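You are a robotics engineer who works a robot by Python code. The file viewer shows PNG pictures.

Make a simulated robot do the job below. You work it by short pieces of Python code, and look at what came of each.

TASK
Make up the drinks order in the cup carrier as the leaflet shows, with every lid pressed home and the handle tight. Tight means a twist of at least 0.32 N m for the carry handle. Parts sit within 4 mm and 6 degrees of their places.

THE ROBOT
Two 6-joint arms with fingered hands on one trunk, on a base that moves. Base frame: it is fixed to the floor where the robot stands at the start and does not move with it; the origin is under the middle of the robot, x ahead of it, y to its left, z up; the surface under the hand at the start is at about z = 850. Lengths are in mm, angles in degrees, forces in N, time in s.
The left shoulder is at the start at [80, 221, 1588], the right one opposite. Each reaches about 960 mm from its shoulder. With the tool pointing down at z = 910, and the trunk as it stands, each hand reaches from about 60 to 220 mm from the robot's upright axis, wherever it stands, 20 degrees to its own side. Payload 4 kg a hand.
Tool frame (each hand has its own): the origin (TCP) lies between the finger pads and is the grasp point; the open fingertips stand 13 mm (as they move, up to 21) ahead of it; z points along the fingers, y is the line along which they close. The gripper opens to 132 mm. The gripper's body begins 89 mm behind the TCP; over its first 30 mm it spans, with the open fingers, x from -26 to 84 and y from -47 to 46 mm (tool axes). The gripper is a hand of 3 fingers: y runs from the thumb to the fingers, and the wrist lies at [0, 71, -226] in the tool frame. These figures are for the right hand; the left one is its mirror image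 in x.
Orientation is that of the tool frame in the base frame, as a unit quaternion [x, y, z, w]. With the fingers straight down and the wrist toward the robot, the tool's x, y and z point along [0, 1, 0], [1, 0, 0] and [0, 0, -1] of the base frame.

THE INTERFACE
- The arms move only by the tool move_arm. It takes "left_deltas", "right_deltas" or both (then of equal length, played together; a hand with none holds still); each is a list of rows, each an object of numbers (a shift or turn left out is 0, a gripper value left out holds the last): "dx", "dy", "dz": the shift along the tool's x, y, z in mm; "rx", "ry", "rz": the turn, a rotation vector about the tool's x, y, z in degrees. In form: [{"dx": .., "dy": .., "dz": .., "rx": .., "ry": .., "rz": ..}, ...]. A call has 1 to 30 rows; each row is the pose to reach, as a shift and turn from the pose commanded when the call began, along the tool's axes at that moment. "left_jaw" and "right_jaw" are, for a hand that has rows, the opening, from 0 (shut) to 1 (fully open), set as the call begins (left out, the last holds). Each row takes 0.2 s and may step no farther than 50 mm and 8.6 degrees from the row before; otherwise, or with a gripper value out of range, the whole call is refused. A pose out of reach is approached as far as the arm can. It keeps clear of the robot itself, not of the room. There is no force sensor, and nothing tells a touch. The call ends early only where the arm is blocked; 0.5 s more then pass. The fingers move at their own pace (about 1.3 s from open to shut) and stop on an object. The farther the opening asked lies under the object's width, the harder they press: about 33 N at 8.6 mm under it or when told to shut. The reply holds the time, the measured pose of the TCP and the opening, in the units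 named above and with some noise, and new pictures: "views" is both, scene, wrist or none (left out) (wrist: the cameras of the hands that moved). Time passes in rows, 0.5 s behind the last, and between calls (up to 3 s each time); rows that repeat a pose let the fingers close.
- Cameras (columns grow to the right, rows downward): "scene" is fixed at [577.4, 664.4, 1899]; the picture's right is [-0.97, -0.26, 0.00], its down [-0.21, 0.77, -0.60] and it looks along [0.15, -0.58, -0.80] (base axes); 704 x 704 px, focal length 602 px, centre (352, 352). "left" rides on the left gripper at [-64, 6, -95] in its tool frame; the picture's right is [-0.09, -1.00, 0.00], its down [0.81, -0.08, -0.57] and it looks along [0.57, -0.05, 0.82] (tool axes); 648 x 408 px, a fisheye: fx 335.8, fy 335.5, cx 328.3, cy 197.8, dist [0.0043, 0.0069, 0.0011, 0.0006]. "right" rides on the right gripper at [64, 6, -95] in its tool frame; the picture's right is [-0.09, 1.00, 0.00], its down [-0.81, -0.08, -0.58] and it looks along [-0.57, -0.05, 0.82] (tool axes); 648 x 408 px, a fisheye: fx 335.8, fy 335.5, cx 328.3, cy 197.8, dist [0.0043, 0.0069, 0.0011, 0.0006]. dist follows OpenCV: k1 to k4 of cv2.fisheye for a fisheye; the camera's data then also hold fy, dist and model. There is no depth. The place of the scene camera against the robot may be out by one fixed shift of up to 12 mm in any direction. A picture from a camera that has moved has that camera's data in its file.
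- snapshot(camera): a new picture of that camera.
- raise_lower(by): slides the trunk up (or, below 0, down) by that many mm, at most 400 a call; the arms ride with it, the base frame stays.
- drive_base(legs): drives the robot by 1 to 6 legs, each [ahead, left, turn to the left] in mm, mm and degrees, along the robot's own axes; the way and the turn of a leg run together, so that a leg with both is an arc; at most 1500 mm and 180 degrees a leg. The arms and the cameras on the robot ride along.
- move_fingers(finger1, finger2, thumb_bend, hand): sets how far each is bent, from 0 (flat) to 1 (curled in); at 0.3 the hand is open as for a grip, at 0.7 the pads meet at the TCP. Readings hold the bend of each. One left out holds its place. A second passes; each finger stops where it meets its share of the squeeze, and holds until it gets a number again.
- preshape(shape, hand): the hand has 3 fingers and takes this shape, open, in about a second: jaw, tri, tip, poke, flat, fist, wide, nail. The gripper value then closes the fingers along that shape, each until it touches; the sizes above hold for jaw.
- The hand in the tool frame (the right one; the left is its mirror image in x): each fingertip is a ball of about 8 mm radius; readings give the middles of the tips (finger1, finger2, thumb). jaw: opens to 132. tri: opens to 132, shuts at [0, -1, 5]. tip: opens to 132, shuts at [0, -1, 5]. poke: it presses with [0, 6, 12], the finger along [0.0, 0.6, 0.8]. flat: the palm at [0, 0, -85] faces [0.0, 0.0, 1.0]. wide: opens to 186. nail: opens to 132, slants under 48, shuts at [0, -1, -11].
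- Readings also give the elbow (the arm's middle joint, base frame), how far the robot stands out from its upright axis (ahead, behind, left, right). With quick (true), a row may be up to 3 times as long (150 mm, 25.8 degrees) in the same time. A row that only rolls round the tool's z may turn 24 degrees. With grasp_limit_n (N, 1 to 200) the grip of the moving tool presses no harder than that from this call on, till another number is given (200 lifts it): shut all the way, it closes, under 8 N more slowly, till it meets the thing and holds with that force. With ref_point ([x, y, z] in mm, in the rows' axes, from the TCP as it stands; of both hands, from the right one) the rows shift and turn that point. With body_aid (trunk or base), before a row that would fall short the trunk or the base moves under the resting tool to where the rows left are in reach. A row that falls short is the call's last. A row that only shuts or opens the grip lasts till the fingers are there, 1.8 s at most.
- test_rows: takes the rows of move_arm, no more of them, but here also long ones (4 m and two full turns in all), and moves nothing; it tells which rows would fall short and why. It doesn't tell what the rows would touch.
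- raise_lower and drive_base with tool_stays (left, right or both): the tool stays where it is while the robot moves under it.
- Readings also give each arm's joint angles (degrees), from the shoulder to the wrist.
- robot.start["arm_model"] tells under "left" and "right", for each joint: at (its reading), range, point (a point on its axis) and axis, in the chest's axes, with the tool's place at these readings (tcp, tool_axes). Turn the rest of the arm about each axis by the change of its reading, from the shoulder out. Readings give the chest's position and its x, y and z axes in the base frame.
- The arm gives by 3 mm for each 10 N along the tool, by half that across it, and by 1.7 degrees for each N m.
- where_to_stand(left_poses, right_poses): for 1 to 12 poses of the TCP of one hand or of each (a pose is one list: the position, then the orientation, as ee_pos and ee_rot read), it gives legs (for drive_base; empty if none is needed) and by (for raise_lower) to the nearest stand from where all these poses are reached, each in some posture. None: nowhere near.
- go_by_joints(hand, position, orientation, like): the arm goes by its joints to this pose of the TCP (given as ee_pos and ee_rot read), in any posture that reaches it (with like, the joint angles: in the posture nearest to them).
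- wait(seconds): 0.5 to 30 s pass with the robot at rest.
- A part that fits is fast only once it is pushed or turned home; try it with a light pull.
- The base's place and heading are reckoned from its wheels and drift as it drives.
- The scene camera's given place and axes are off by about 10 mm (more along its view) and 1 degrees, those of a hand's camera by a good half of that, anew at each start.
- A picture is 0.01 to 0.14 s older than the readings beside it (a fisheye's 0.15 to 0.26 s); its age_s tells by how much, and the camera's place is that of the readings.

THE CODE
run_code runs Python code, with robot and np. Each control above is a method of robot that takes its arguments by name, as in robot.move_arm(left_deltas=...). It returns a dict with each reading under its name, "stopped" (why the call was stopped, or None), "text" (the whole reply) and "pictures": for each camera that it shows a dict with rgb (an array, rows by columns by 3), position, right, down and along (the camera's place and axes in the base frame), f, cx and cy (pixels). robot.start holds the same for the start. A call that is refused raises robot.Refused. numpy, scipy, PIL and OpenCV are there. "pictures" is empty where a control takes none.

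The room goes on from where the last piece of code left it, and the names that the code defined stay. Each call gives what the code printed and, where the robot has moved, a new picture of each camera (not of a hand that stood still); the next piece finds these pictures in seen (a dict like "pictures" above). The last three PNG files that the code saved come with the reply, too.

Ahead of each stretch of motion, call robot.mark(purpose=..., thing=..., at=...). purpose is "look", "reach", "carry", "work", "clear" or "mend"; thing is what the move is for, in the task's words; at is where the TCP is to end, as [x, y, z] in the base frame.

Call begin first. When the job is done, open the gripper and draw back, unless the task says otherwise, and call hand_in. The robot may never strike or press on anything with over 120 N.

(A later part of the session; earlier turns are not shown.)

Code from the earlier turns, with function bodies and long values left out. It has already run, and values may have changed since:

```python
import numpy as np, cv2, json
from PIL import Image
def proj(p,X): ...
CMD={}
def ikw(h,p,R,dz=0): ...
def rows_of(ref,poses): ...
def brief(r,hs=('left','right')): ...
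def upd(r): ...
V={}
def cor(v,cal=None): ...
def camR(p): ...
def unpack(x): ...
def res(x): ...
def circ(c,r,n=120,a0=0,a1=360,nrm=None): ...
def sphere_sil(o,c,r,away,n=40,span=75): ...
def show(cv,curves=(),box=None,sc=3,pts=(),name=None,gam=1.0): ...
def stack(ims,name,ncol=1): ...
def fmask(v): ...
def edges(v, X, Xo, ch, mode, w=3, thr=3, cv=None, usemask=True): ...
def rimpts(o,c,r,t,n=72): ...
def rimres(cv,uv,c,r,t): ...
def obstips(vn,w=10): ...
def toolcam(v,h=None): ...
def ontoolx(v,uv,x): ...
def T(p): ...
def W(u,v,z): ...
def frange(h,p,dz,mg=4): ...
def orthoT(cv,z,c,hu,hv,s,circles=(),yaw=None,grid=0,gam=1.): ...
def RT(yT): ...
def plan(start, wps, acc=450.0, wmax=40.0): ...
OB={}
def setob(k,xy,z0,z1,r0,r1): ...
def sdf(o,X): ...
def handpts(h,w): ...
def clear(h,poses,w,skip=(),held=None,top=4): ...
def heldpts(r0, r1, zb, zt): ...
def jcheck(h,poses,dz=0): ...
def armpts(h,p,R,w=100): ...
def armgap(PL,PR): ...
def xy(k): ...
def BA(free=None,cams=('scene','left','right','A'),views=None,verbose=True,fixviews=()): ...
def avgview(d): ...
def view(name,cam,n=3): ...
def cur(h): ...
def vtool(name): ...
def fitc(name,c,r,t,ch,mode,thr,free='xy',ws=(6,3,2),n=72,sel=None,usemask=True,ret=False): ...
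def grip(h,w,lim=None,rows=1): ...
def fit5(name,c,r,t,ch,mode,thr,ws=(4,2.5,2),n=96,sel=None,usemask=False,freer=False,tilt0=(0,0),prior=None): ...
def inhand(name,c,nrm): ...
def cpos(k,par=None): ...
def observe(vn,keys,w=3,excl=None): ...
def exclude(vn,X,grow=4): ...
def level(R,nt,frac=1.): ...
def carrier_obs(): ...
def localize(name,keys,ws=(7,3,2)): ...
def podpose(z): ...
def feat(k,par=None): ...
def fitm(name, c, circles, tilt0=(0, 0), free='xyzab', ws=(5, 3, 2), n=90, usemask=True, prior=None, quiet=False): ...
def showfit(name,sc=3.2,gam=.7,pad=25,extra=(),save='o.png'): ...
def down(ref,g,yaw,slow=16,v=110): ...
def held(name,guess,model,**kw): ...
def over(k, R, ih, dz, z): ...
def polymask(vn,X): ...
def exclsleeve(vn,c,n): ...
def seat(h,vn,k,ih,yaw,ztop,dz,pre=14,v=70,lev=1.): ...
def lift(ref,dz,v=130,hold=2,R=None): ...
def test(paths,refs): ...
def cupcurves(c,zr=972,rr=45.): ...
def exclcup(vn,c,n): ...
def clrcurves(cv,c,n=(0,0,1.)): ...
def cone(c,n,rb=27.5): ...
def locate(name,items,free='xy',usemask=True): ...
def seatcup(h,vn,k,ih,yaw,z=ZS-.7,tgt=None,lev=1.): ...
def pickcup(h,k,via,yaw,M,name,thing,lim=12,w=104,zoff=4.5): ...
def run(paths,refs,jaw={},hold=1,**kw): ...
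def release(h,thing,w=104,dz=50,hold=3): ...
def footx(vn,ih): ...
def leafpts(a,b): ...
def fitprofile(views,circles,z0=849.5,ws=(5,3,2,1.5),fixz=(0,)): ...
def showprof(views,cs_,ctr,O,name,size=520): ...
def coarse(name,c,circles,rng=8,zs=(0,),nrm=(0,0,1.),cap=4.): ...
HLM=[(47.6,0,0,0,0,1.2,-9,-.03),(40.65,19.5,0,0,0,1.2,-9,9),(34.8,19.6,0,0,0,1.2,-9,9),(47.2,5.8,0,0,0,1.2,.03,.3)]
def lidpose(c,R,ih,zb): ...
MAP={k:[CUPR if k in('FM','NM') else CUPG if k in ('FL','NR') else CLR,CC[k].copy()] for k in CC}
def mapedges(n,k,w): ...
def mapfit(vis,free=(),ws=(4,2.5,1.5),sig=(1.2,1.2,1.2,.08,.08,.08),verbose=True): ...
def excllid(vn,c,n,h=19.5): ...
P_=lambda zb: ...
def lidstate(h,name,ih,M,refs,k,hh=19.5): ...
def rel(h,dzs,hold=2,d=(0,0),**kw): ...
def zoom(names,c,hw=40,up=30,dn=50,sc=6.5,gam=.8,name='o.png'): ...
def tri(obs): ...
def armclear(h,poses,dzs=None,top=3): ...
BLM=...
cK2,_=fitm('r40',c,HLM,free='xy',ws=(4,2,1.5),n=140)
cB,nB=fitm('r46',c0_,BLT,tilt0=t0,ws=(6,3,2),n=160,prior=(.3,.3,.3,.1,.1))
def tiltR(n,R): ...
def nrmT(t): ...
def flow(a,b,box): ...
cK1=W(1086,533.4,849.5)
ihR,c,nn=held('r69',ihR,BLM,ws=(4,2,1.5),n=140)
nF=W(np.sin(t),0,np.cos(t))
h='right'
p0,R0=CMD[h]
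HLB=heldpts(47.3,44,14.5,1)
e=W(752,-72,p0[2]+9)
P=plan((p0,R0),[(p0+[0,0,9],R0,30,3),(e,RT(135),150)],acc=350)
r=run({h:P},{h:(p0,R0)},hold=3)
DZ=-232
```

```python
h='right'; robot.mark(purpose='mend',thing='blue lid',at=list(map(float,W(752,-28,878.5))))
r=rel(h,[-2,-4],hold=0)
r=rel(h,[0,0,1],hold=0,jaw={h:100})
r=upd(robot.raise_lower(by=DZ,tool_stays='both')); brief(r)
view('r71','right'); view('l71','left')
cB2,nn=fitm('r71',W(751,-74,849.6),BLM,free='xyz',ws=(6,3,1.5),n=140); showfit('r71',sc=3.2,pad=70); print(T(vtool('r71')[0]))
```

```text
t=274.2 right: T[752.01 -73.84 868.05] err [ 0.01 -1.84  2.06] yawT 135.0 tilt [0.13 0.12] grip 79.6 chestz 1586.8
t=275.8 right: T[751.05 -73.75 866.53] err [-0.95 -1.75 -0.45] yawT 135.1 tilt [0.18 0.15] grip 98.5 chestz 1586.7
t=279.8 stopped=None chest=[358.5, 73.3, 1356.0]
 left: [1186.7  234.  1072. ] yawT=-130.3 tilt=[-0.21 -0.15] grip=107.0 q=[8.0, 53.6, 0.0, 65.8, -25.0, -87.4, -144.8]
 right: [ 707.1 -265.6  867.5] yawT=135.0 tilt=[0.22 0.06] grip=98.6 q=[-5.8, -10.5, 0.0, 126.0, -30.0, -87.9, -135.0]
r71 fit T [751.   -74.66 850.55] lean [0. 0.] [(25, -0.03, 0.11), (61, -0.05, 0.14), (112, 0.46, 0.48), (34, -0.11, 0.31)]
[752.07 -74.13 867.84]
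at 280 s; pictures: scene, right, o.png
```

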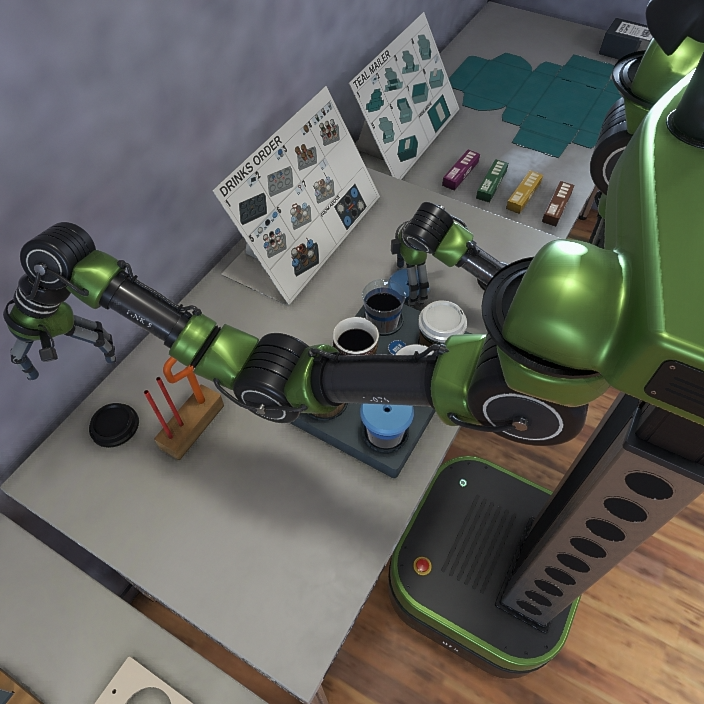

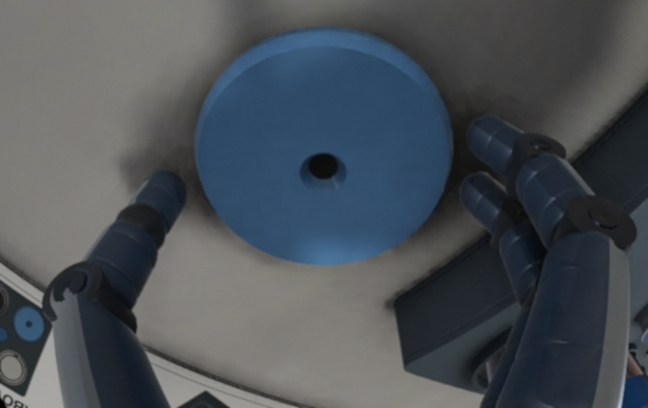

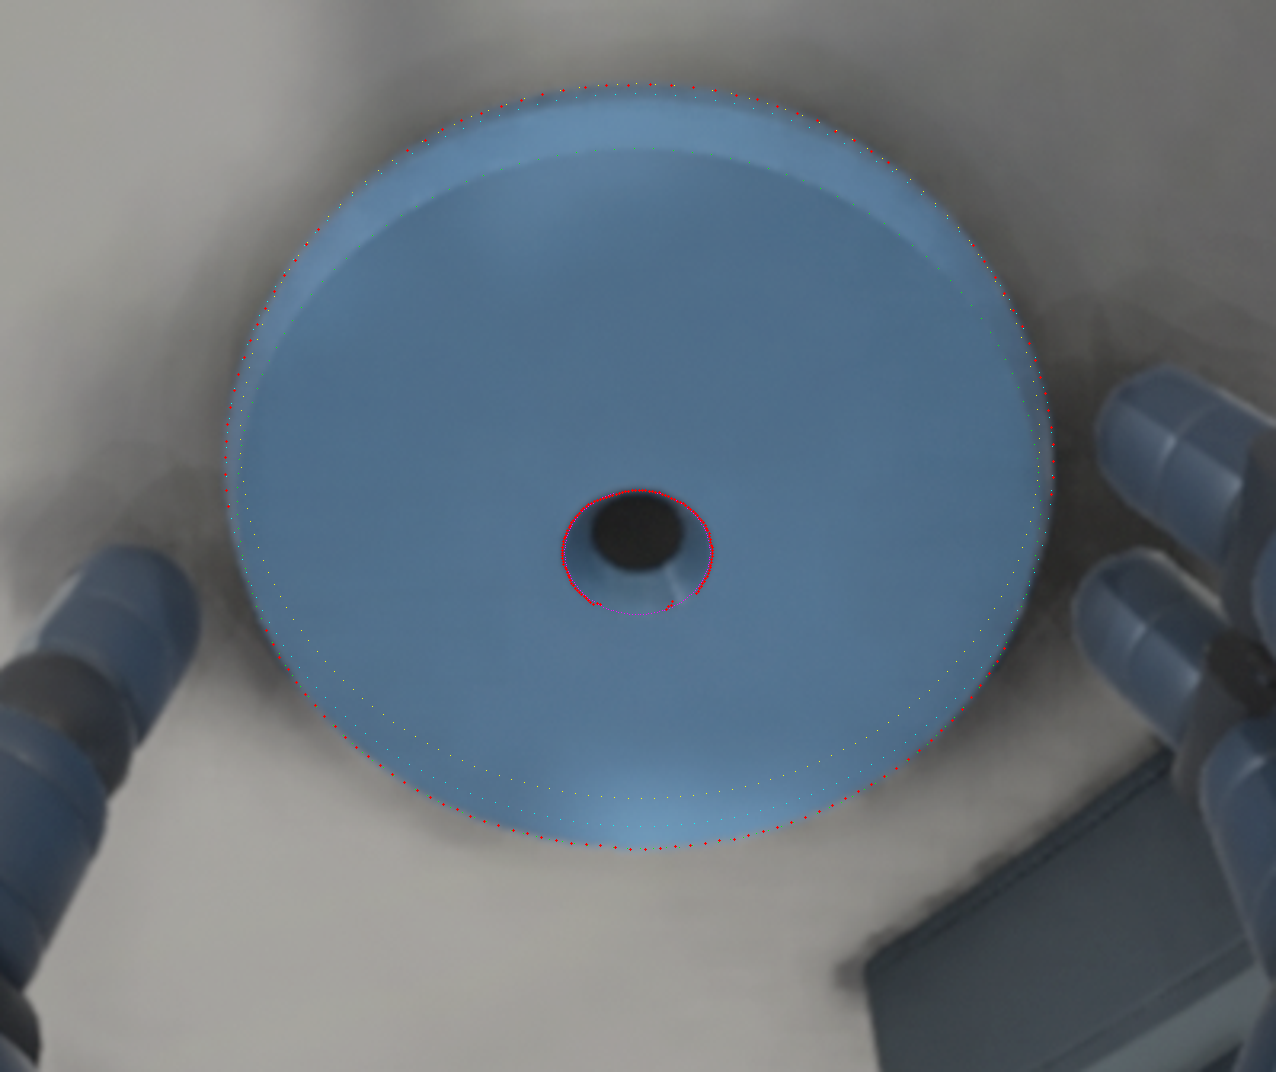

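```python
cK1,_=fitm('l71',cK1,HLM,free='xy',ws=(4,2,1.5),n=120)
rr=vtool('r71'); rl=vtool('l71'); g=cB2+[0,0,12.0]; gl=cK1+[0,0,21.9]; ywL=-112
PR=plan(rr,[(cB2+[0,0,17],164,60,0),(g,164,12)])
PL=plan(rl,[(gl+[0,0,60],ywL,150,10),(gl+[0,0,16],ywL,100,6),(gl,ywL,45)])
print(len(PR),len(PL),jcheck('right',PR),jcheck('left',PL)); print(clear('right',PR,99),clear('left',PL,107,skip=('K1',)),armclear('left',PL),armgap(PL,PR))
robot.mark(purpose='mend',thing='blue lid and black lid',at=list(map(float,g)))
r=run({'left':PL,'right':PR},{'left':rl,'right':rr},hold=3)
view('r72','right'); view('l72','left')
ihR,c,nn=held('r72',(np.array([0,0,13.2]),np.array([0,0,-1.])),BLM,ws=(5,2.5,1.5),n=140); print('tcp-cmd',T(vtool('r72')[0]-CMD['right'][0]))
ihL,c,nn=held('l72',(np.array([0,0,21.7]),np.array([0,0,-1.])),HLM,ws=(5,2.5,1.5),n=140)
```

```text
l71 fit T [1086.3   532.68  849.5 ] lean [0. 0.] [(20, -0.01, 0.06), (97, -0.29, 0.91), (110, -0.15, 0.21), (53, -0.58, 0.58)]
9 10 margin 7 maxstep 8 elbow z 980 q [   0.  -13.    0.  127.  -11.  -76. -165.] margin 27 maxstep 6 elbow z 1154 q [   7.   55.    0.   29.  -38.  -67. -109.]
{'table': 1, 'carrier': 22, 'ringFR': 42, 'cFR': 49} {'table': 9, 'handle': 52, 'T2': 58, 'T1': 60} {'handle': 25, 'T1': 38, 'T2': 51} 332
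t=282.7 left: T[1087.2   532.82  870.48] err [ 0.9   0.14 -0.92] yawT -112.0 tilt [-0.05 -0.01] grip 107.0 chestz 1356.0
t=282.7 right: T[750.8  -74.68 864.44] err [-0.19 -0.02  1.89] yawT 164.0 tilt [-0.41  0.04] grip 101.1 chestz 1356.0
r72 fit T [750.58 -74.48 850.8 ] lean [-0.26  0.13] [(26, 0.1, 0.12), (63, -0.04, 0.11), (100, 0.28, 0.38), (30, -0.16, 0.26)]
  in hand [-0.15  0.17 13.64] [0.02 0.69]
tcp-cmd [-0.19 -0.02  1.89]
l72 fit T [1086.84  533.04  849.27] lean [ 0.65 -0.03] [(30, 0.13, 0.14), (122, -0.08, 0.15), (99, 0.06, 0.18), (23, -0.53, 0.53)]
  in hand [-0.4  -0.08 21.21] [ 0.57 -0.19]
at 283 s; pictures: scene, right, left
```

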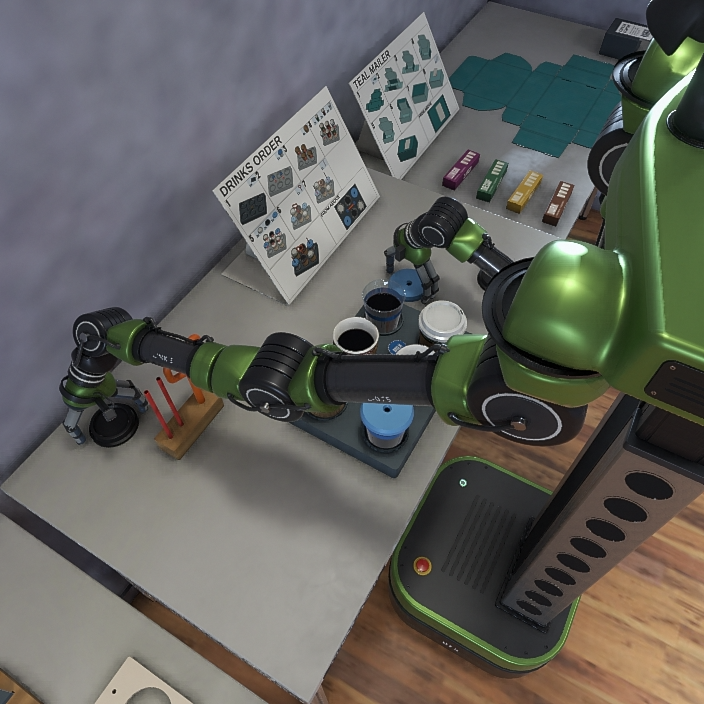

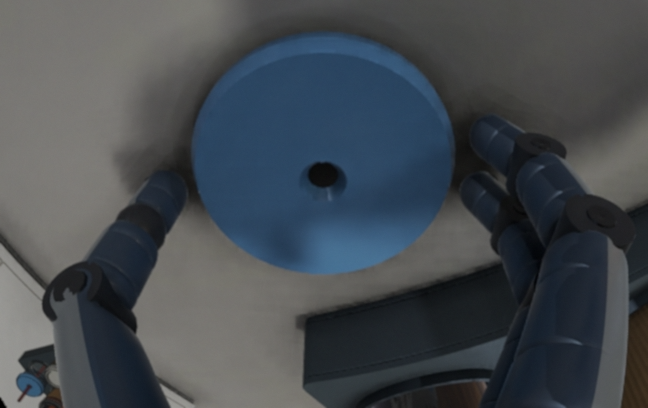

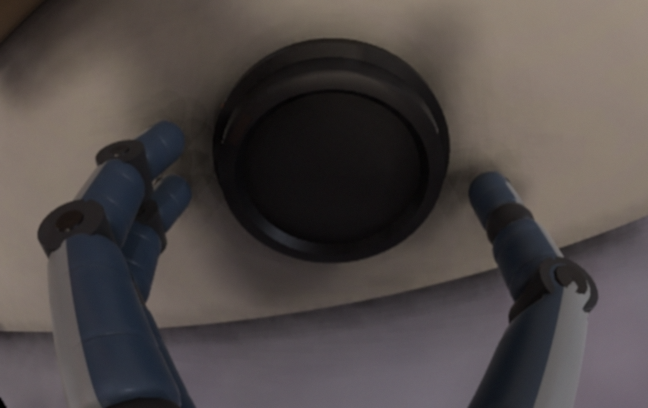

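```python
def polar(name,c,nn,z,rs=np.arange(30,50,.1),th=np.radians(np.arange(0,360,1))):
    v=V[name]; cv=cor(v); R=tiltR(nn,np.eye(3)); X=c+(np.stack([rs[:,None]*np.cos(th),rs[:,None]*np.sin(th),np.full((len(rs),len(th)),z)],-1).reshape(-1,3))@R.T
    u=proj(cv,X).astype(np.float32).reshape(len(rs),len(th),2); return cv2.remap(v['f32'].astype(np.float32),u[...,0],u[...,1],cv2.INTER_CUBIC)
out=[]
for nm,guess in (('l72',ihL),('l48',(np.array([-.55,.81,20.53]),np.array([0,0,-1.])))):
    V[nm].pop('excl',None); ih_,c,nn=held(nm,guess,HLM,ws=(3,1.5),n=140,quiet=True); cv=cor(V[nm]); d=cv['position']-c; a0=np.arctan2(d[1],d[0]); th=a0+np.radians(np.arange(-90,90,.25))
    for z in (11,13,15):
        I=polar(nm,c,nn,z,th=th); I=(I-I.min())/(np.percentile(I,70)-I.min()); I=(np.clip(I,0,1.3)/1.3*255).astype(np.uint8); I[::20,::8]=[255,0,0]; out.append(I[60:])
Image.fromarray(np.vstack(out)).resize((1440,1680)).save('o.png')
```

```text
in hand [-0.4  -0.08 21.21] [ 0.57 -0.19]
  in hand [-0.55  0.81 20.53] [ 0.22 -0.25]
at 283 s; pictures: o.png
```

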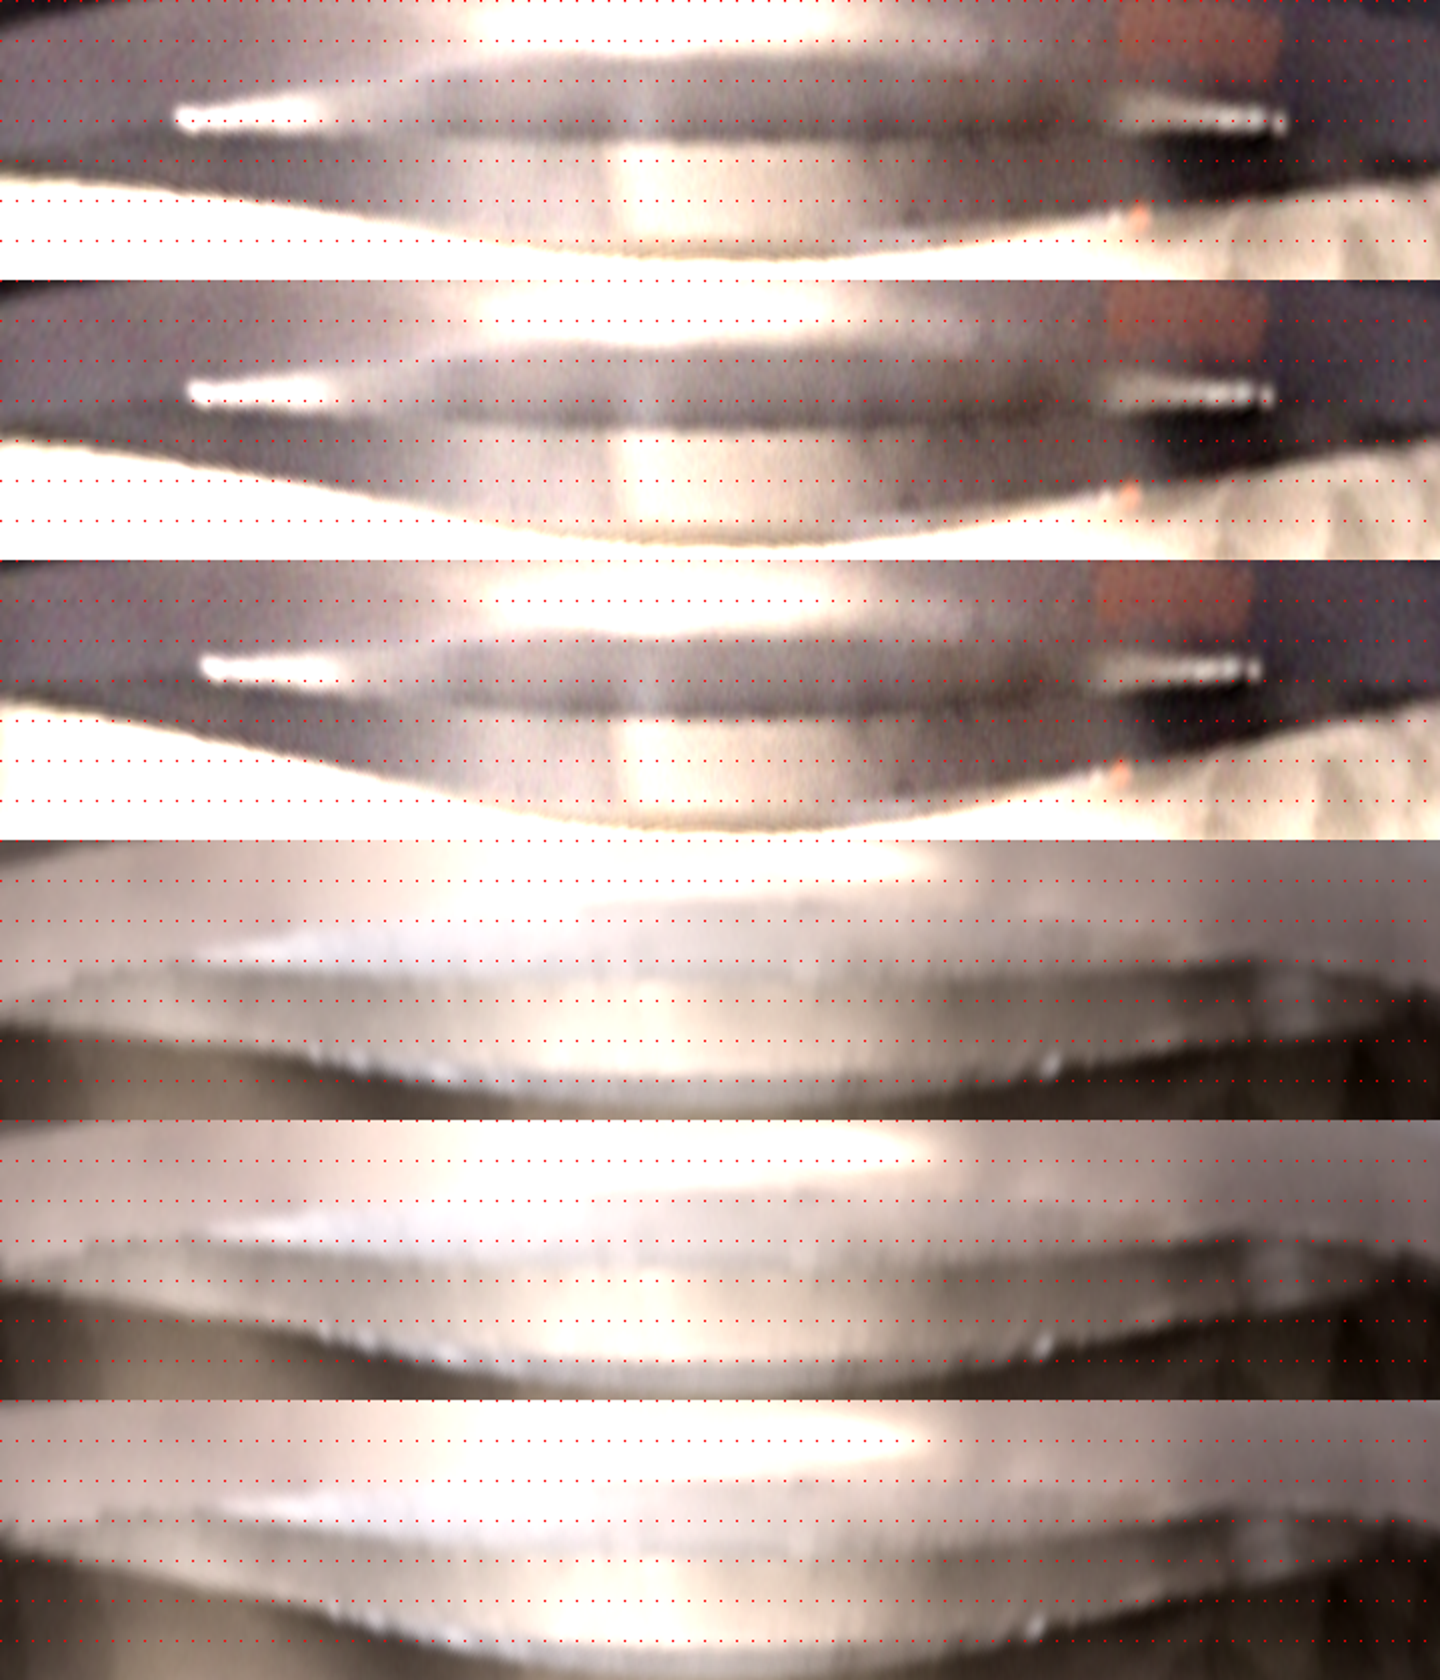

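```python
r=upd(robot.move_arm(right_deltas=[{}]*4,left_deltas=[{'dz':1.0}]*4,right_jaw=0,grasp_limit_n=12)); print(r['time'],r['right_grip_width'],r['right_fingertips'])
view('r73','right'); ihR,c,nn=held('r73',ihR,BLM,ws=(5,2.5,1.5),n=140); ref=vtool('r73'); dfl=ref[0]-CMD['right'][0]; print('tcp-cmd',T(dfl))
h='right'; Rg=tiltR(nB,RT(167)); ce=W(752,-24.2,871.8)
def lp(cc,R): return cc-R@ihR[0]
Rm=tiltR(nrmT(22),RT(166)); HLB=heldpts(47.3,44,ihR[0][2]+.8,1)
P=plan(ref,[(ref[0]+[0,0,3],ref[1],40,2),(lp(W(751.5,-62,873),Rm),Rm,80,10),(lp(W(752,-46,876.5),Rg),Rg,80,5),(lp(ce+[0,0,4.5],Rg),Rg,70,3),(lp(ce+[0,0,1.2],Rg),Rg,30)],acc=500,wmax=40)
print(len(P),jcheck(h,P)); print([clear(h,[a,b],84,held=HLB,top=2) for a,b in zip(P,P[1:])]); print(test({h:P},{h:ref}))
```

```text
284.1 84.3 [[11.5, 53.2, 4.9], [-11.9, 53.9, 4.9], [-0.2, -47.9, 4.0]]
r73 fit T [747.81 -74.   850.31] lean [-0.35  0.13] [(26, 0.04, 0.07), (59, -0.04, 0.09), (103, 0.44, 0.44), (23, -0.22, 0.27)]
  in hand [-0.14  2.8  13.9 ] [0.23 0.47]
tcp-cmd [-0.49 -0.19  1.65]
7 margin 1 maxstep 10 elbow z 981 q [  13.  -11.    0.  126.   22.  -79. -167.]
[{'table': 4, 'carrier': 30}, {'table': 4, 'carrier': 27}, {'table': 4, 'carrier': 21}, {'table': 4, 'carrier': 11}, {'table': 4, 'carrier': 5}, {'carrier': 1, 'table': 1}]
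ok
at 284 s; pictures: scene, right
```

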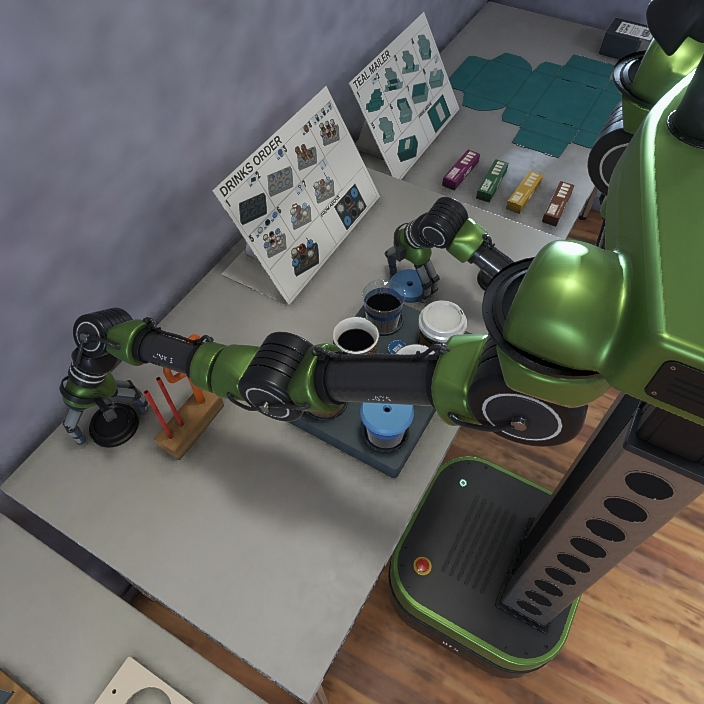

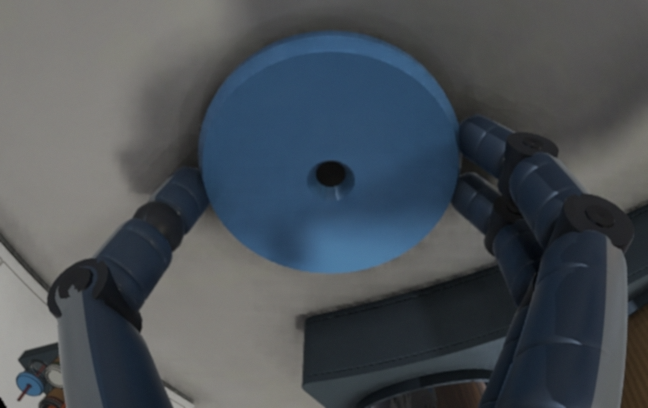

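```python
refc=(ref[0]-[0,0,2.2],ref[1]); Rm=tiltR(nrmT(22),RT(162.5))
P=plan(refc,[(refc[0]+[0,0,5.5],ref[1],45,2),(lp(W(751.5,-62,873),Rm),Rm,80,10),(lp(W(752,-46,877),Rg),Rg,80,5),(lp(ce+[0,0,5],Rg),Rg,70,3),(lp(ce+[0,0,1.2],Rg),Rg,30)],acc=500,wmax=40)
print(len(P),jcheck(h,P))
r=run({h:P},{h:refc},hold=2); print(r['right_fingertips'])
view('r74','right'); ih2,c,nn=held('r74',ihR,BLM,ws=(6,3,1.5),n=140); showfit('r74',sc=3.2,pad=70); print(circ(c,47.3,100,nrm=nn)[:,2].min())
```

```text
7 margin 2 maxstep 10 elbow z 981 q [  13.  -11.    0.  126.   22.  -79. -167.]
t=286.1 right: T[754.8  -30.47 884.96] err [0.11 0.88 0.01] yawT 168.4 tilt [ 0.24 26.89] grip 83.5 chestz 1356.9
[[11.5, 53.2, 4.9], [-11.9, 53.9, 4.9], [0.1, -48.6, 3.9]]
r74 fit T [752.71 -23.2  872.49] lean [  0.14 -27.3 ] [(25, 0.08, 0.14), (55, -0.07, 0.1), (140, 0.27, 0.3), (23, -0.34, 0.38)]
  in hand [-0.07  2.23 14.41] [ 0.37 -0.48]
849.9609586236026
at 286 s; pictures: scene, right, o.png
```

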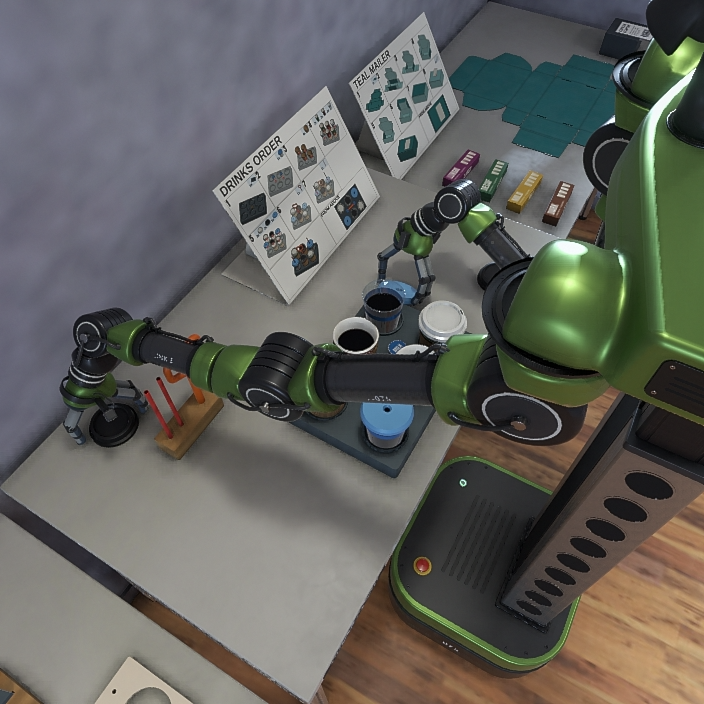

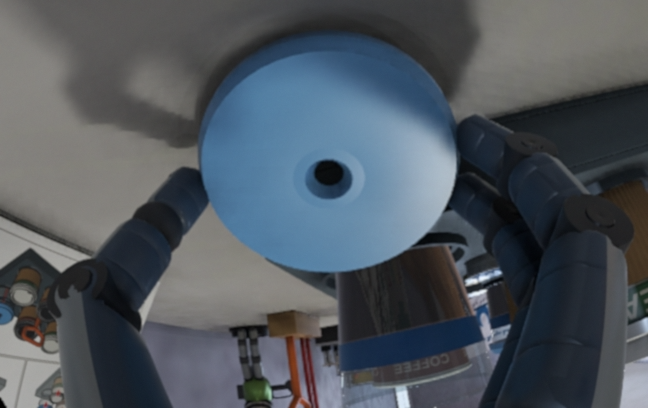

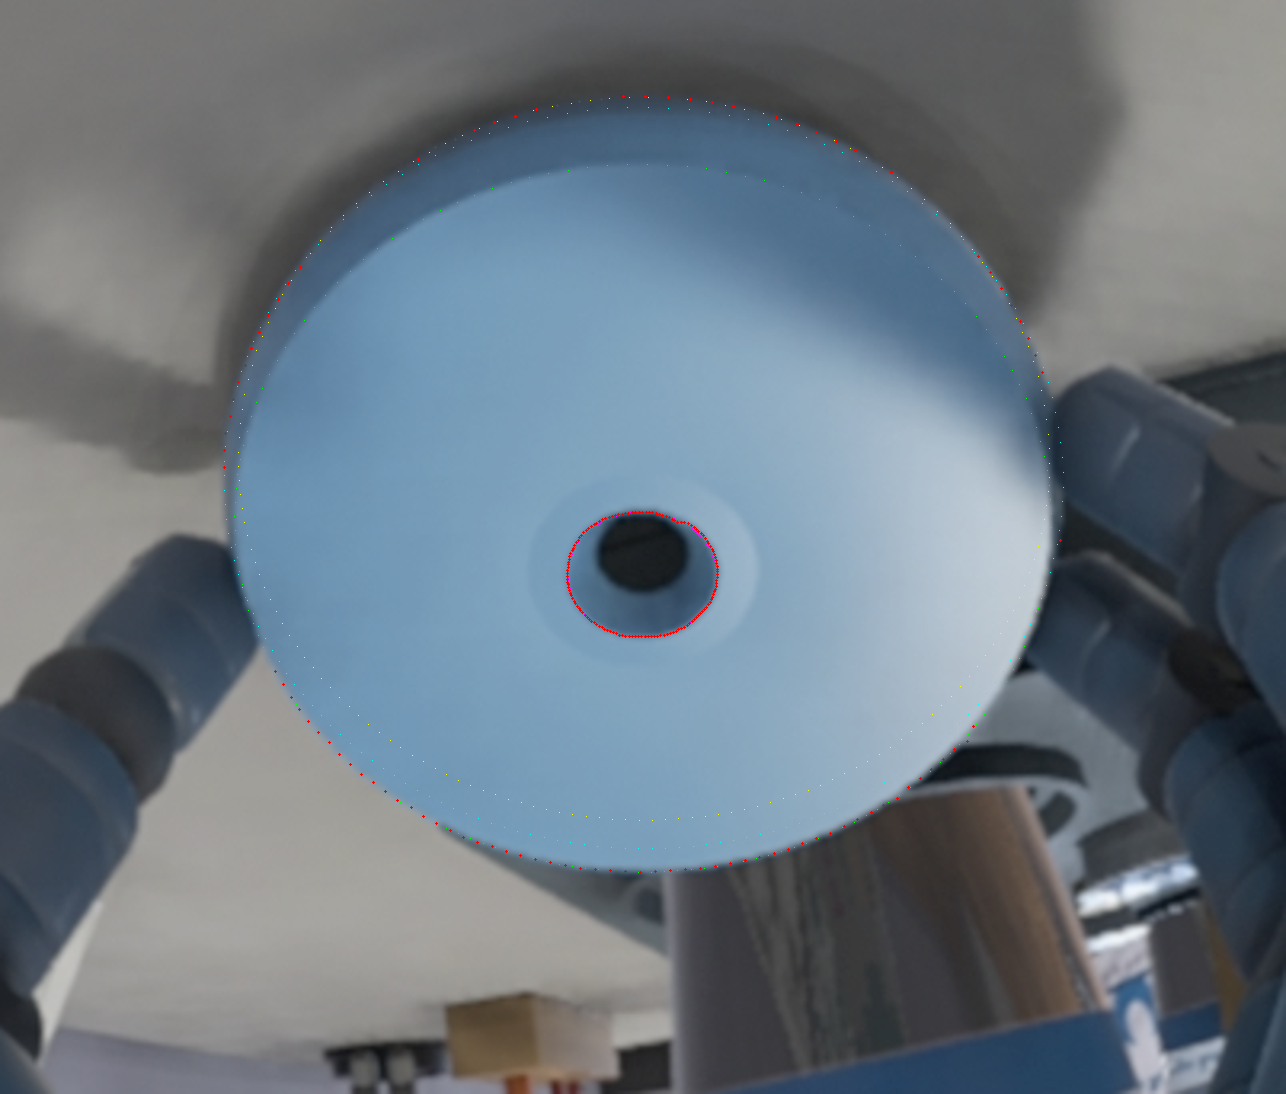

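```python
r=upd(robot.move_arm(right_deltas=[{},{},{'dz':2.5,'dy':1},{'dz':5,'dy':1.8},{'dz':6,'dy':2},{'dz':6,'dy':2},{'dz':6,'dy':2}],right_jaw=98/132)); print(r['time'],r['stopped'],r['right_grip_width'],r['right_fingertips'])
view('r75','right'); ihR,c,nn=held('r75',(np.array([0,0,8.4]),np.array([0,0,-1.])),BLM,ws=(6,3,1.5),n=140); showfit('r75',sc=3.2,pad=70)
view('l75','left'); ihL,c,nn=held('l75',ihL,HLM,ws=(5,2.5,1.5),n=140)
```

```text
288.3 None 97.1 [[12.5, 56.9, 4.8], [-11.6, 57.2, 4.5], [0.4, -58.0, 3.5]]
r75 fit T [753.23 -23.6  873.38] lean [ -0.16 -27.47] [(26, 0.07, 0.09), (62, -0.07, 0.11), (139, 0.37, 0.37), (26, -0.18, 0.3)]
  in hand [-0.5   0.54  8.43] [ 0.6  -0.17]
l75 fit T [1086.89  533.44  849.63] lean [ 0.56 -0.12] [(30, 0.15, 0.15), (122, -0.06, 0.14), (101, 0.05, 0.2), (22, -0.51, 0.51)]
  in hand [-0.44 -0.03 19.57] [ 0.55 -0.21]
at 288 s; pictures: scene, right, o.png
```

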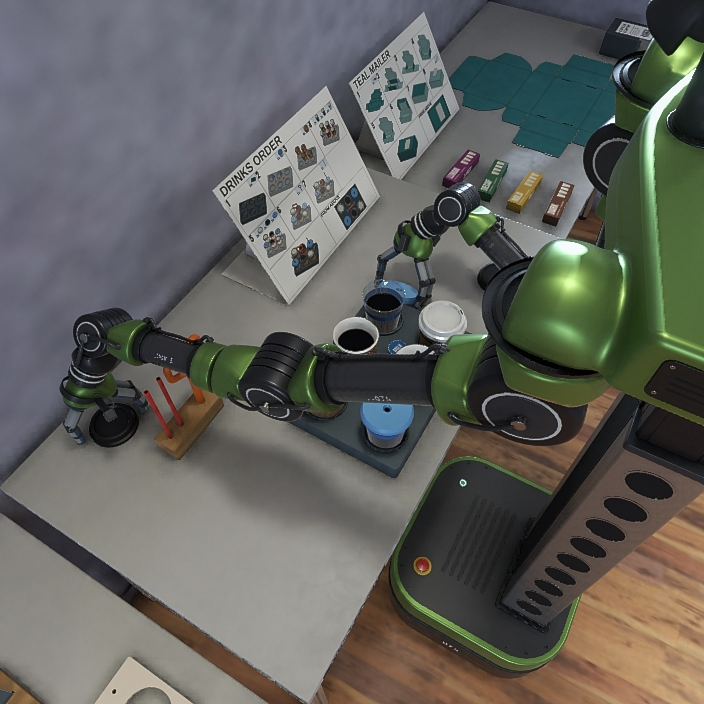

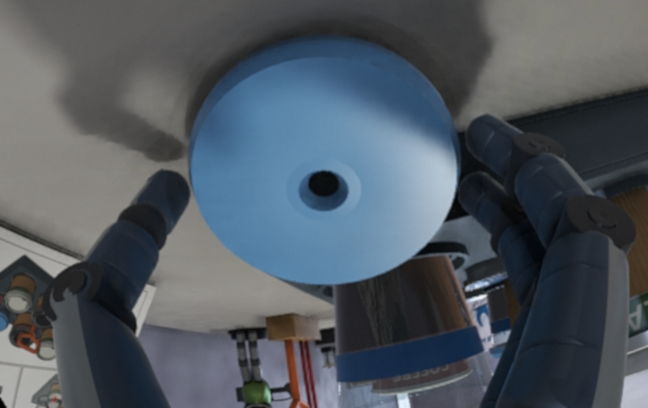

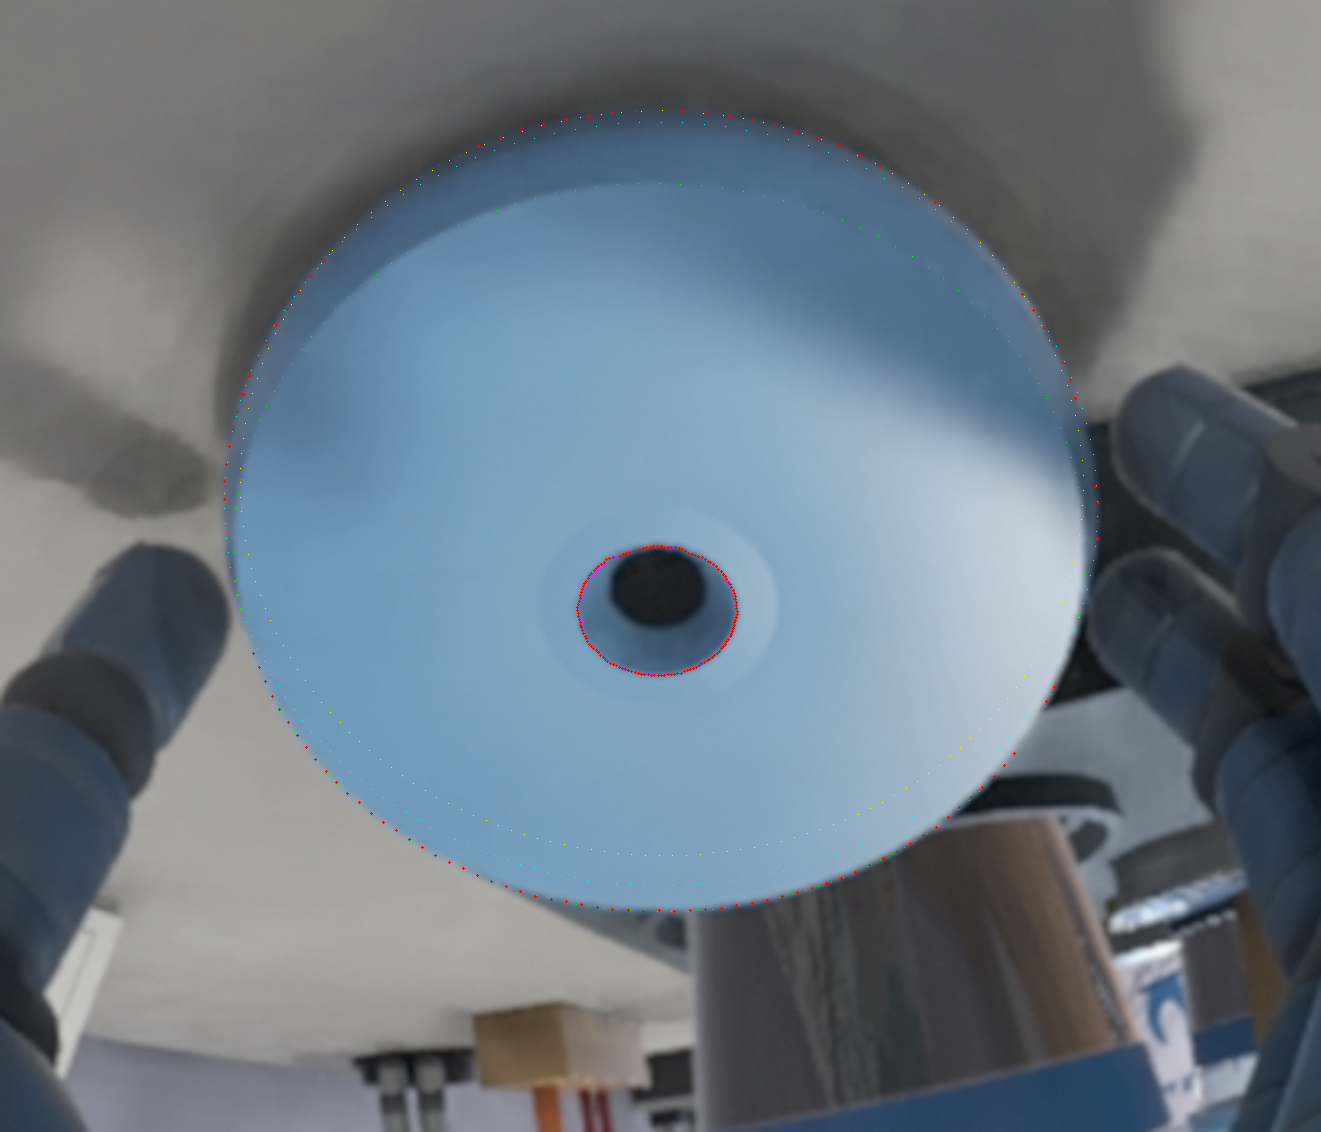

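```python
r=upd(robot.move_arm(right_deltas=[{}]*4,left_deltas=[{}]*4,right_jaw=0,left_jaw=0,grasp_limit_n=12))
print(r['time'],r['right_grip_width'],r['left_grip_width'],r['right_fingertips'],r['left_fingertips'])
view('r76','right'); view('l76','left')
ihR,c,nn=held('r76',ihR,BLM,ws=(5,2.5,1.5),n=140)
ihL,c,nn=held('l76',ihL,HLM,ws=(5,2.5,1.5),n=140)
stack([show(cor(V[n]),[],(140,90,540,270),2.4,gam=.55) for n in ('l76','l66','l49','l30')],'a.png',2)
```

```text
290.4 86.1 74.6 [[12.7, 52.3, 4.9], [-11.8, 52.4, 5.5], [-0.5, -51.2, 4.8]] [[-12.2, 44.7, 5.1], [12.2, 44.6, 5.5], [0.1, -46.6, 3.7]]
r76 fit T [752.6  -23.8  873.45] lean [ -0.08 -27.46] [(26, 0.09, 0.12), (56, -0.08, 0.14), (138, 0.27, 0.41), (21, -0.34, 0.37)]
  in hand [-0.18  1.09  8.49] [ 0.55 -0.27]
l76 fit T [1087.12  533.37  849.84] lean [ 0.56 -0.07] [(30, 0.06, 0.08), (92, -0.05, 0.19), (85, -0.0, 0.18), (15, -0.54, 0.56)]
  in hand [-0.19 -0.11 20.01] [ 0.55 -0.16]
at 290 s; pictures: scene, right, left, a.png
```

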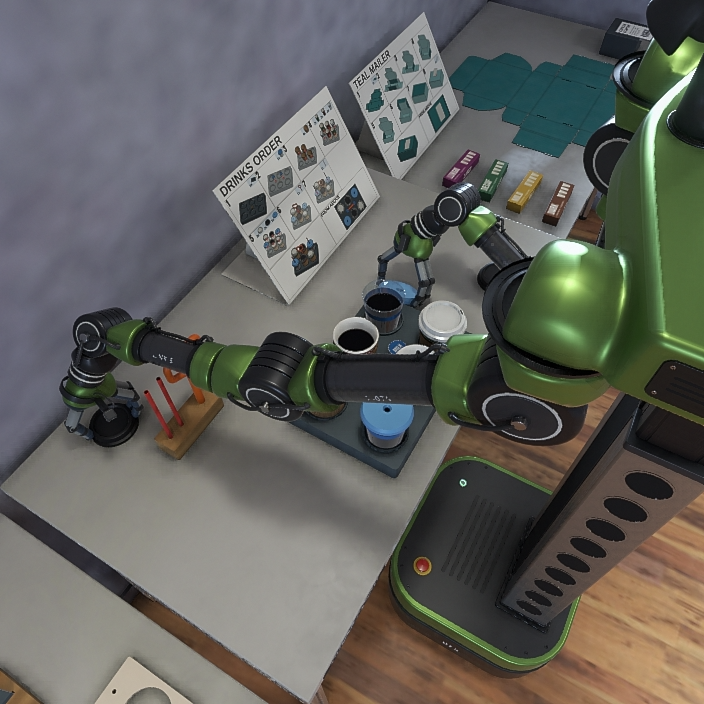

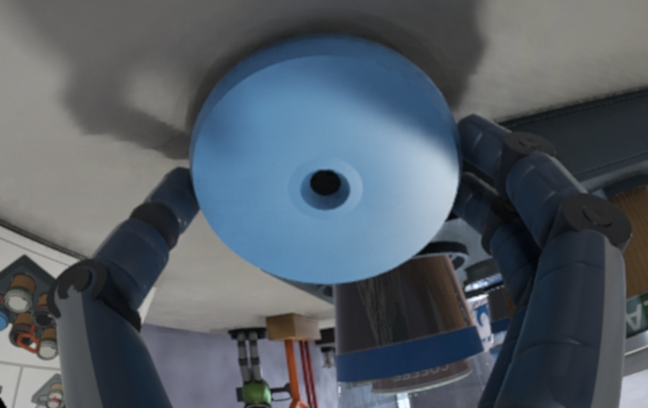

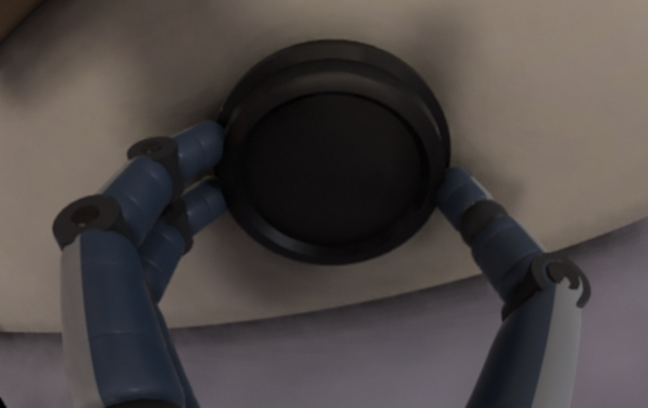

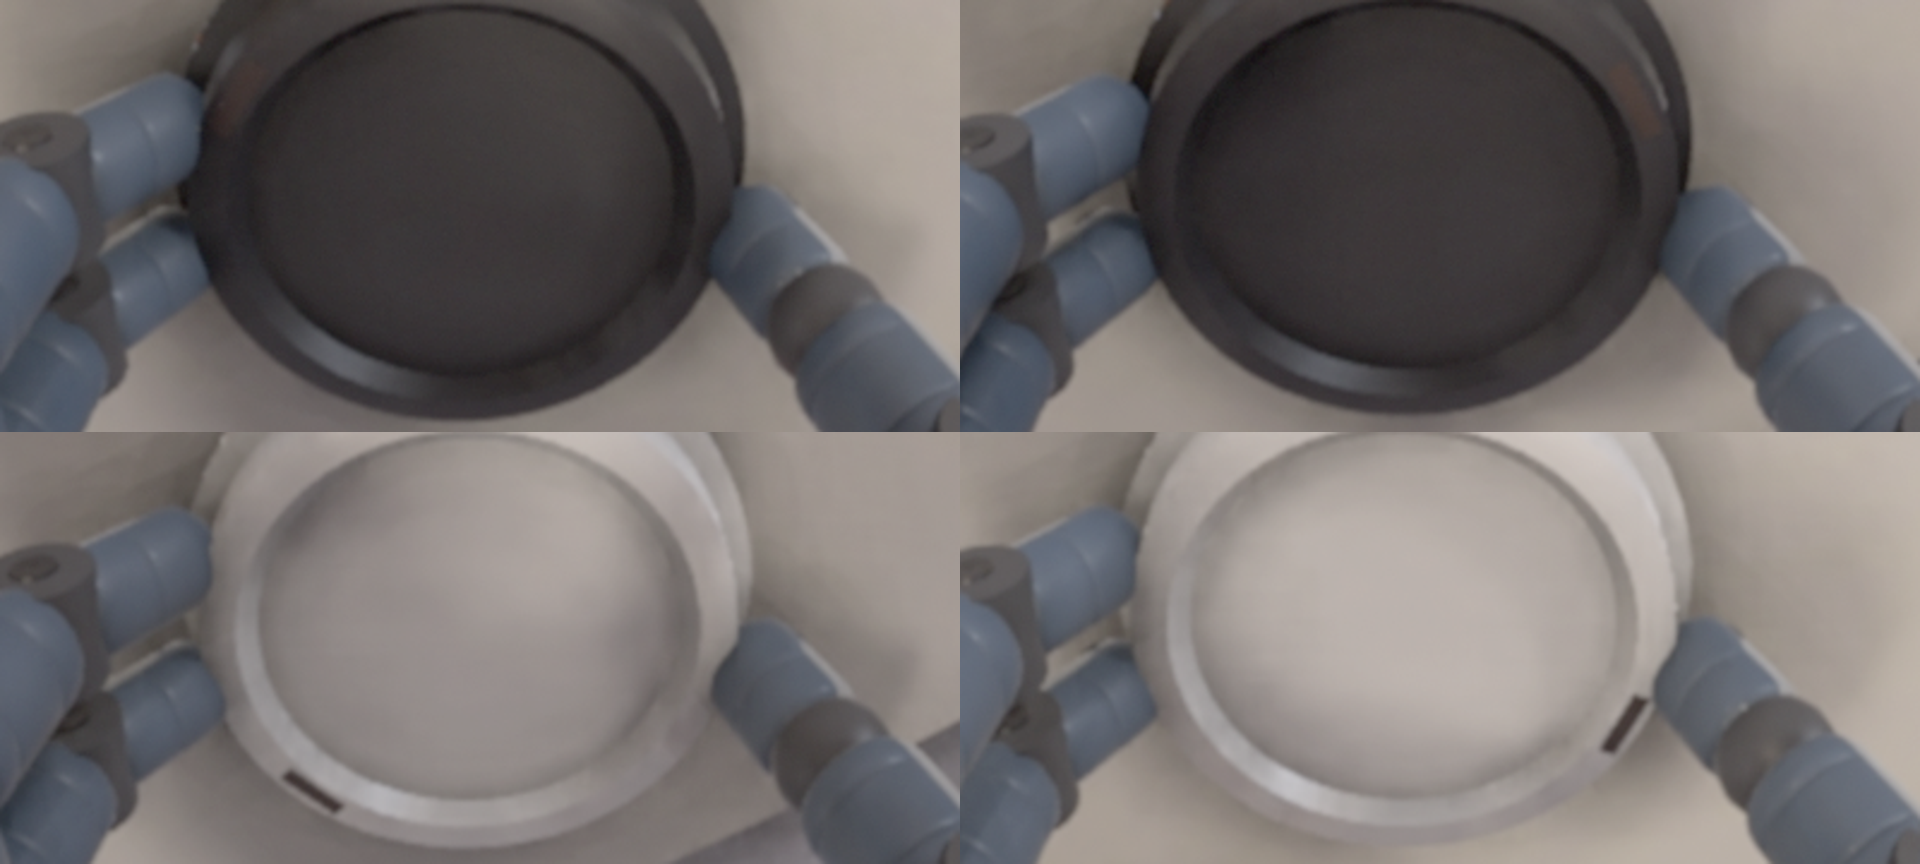

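```python
rr=vtool('r76'); rl=vtool('l76'); OB.pop('K1',None)
HLB=heldpts(47.3,44,8.5,-5); HLW=heldpts(47.6,41,20.5,1)
R2=tiltR(nrmT(20),RT(146)); p2=rr[0]+nB*50
PR=plan(rr,[(rr[0]+nB*18,rr[1],60,8),(p2,R2,90)]); PL=plan(rl,[(rl[0]+[0,0,22],rl[1],22)])
print(len(PR),len(PL),jcheck('right',PR),clear('right',PR[2:],85,held=HLB))
robot.mark(purpose='carry',thing='blue lid and black lid',at=list(map(float,lidpose(MAP['FR'][1],RT(135),ihR,964))))
r=run({'left':PL,'right':PR},{'left':rl,'right':rr},hold=2)
view('r77','right'); view('l77','left')
ihR,c,nn=held('r77',ihR,BLM,ws=(5,2.5,1.5),n=140); ihL,c,nn=held('l77',ihL,HLM,ws=(5,2.5,1.5),n=140); print(r['right_fingertips'],r['left_fingertips'])
```

```text
6 6 margin 5 maxstep 7 elbow z 980 q [   7.   -7.    0.  133.   -1.  -93. -147.] {'carrier': 25, 'cFR': 26, 'table': 31, 'ringFR': 31}
t=292.2 left: T[1086.91  532.97  891.4 ] err [-0.35 -0.22 -0.45] yawT -112.1 tilt [0.02 0.07] grip 74.0 chestz 1356.9
t=292.2 right: T[753.83 -50.94 925.44] err [0.27 0.51 0.44] yawT 147.6 tilt [ 0.28 19.49] grip 86.1 chestz 1356.9
r77 fit T [752.96 -47.39 917.63] lean [ -0.17 -19.67] [(26, 0.12, 0.14), (60, -0.05, 0.12), (137, 0.36, 0.43), (20, -0.52, 0.52)]
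  in hand [-0.05  1.13  8.55] [ 0.1  -0.19]
l77 fit T [1086.93  533.32  871.32] lean [ 0.25 -0.13] [(30, 0.1, 0.13), (94, -0.13, 0.24), (94, 0.1, 0.23), (15, -0.67, 0.67)]
  in hand [-0.11 -0.3  20.08] [ 0.27 -0.04]
[[12.7, 52.3, 4.9], [-11.8, 52.4, 5.5], [-0.5, -51.2, 4.8]] [[-12.2, 44.4, 4.8], [12.2, 44.6, 5.5], [0.1, -46.6, 3.7]]
at 292 s; pictures: scene, right, left
```

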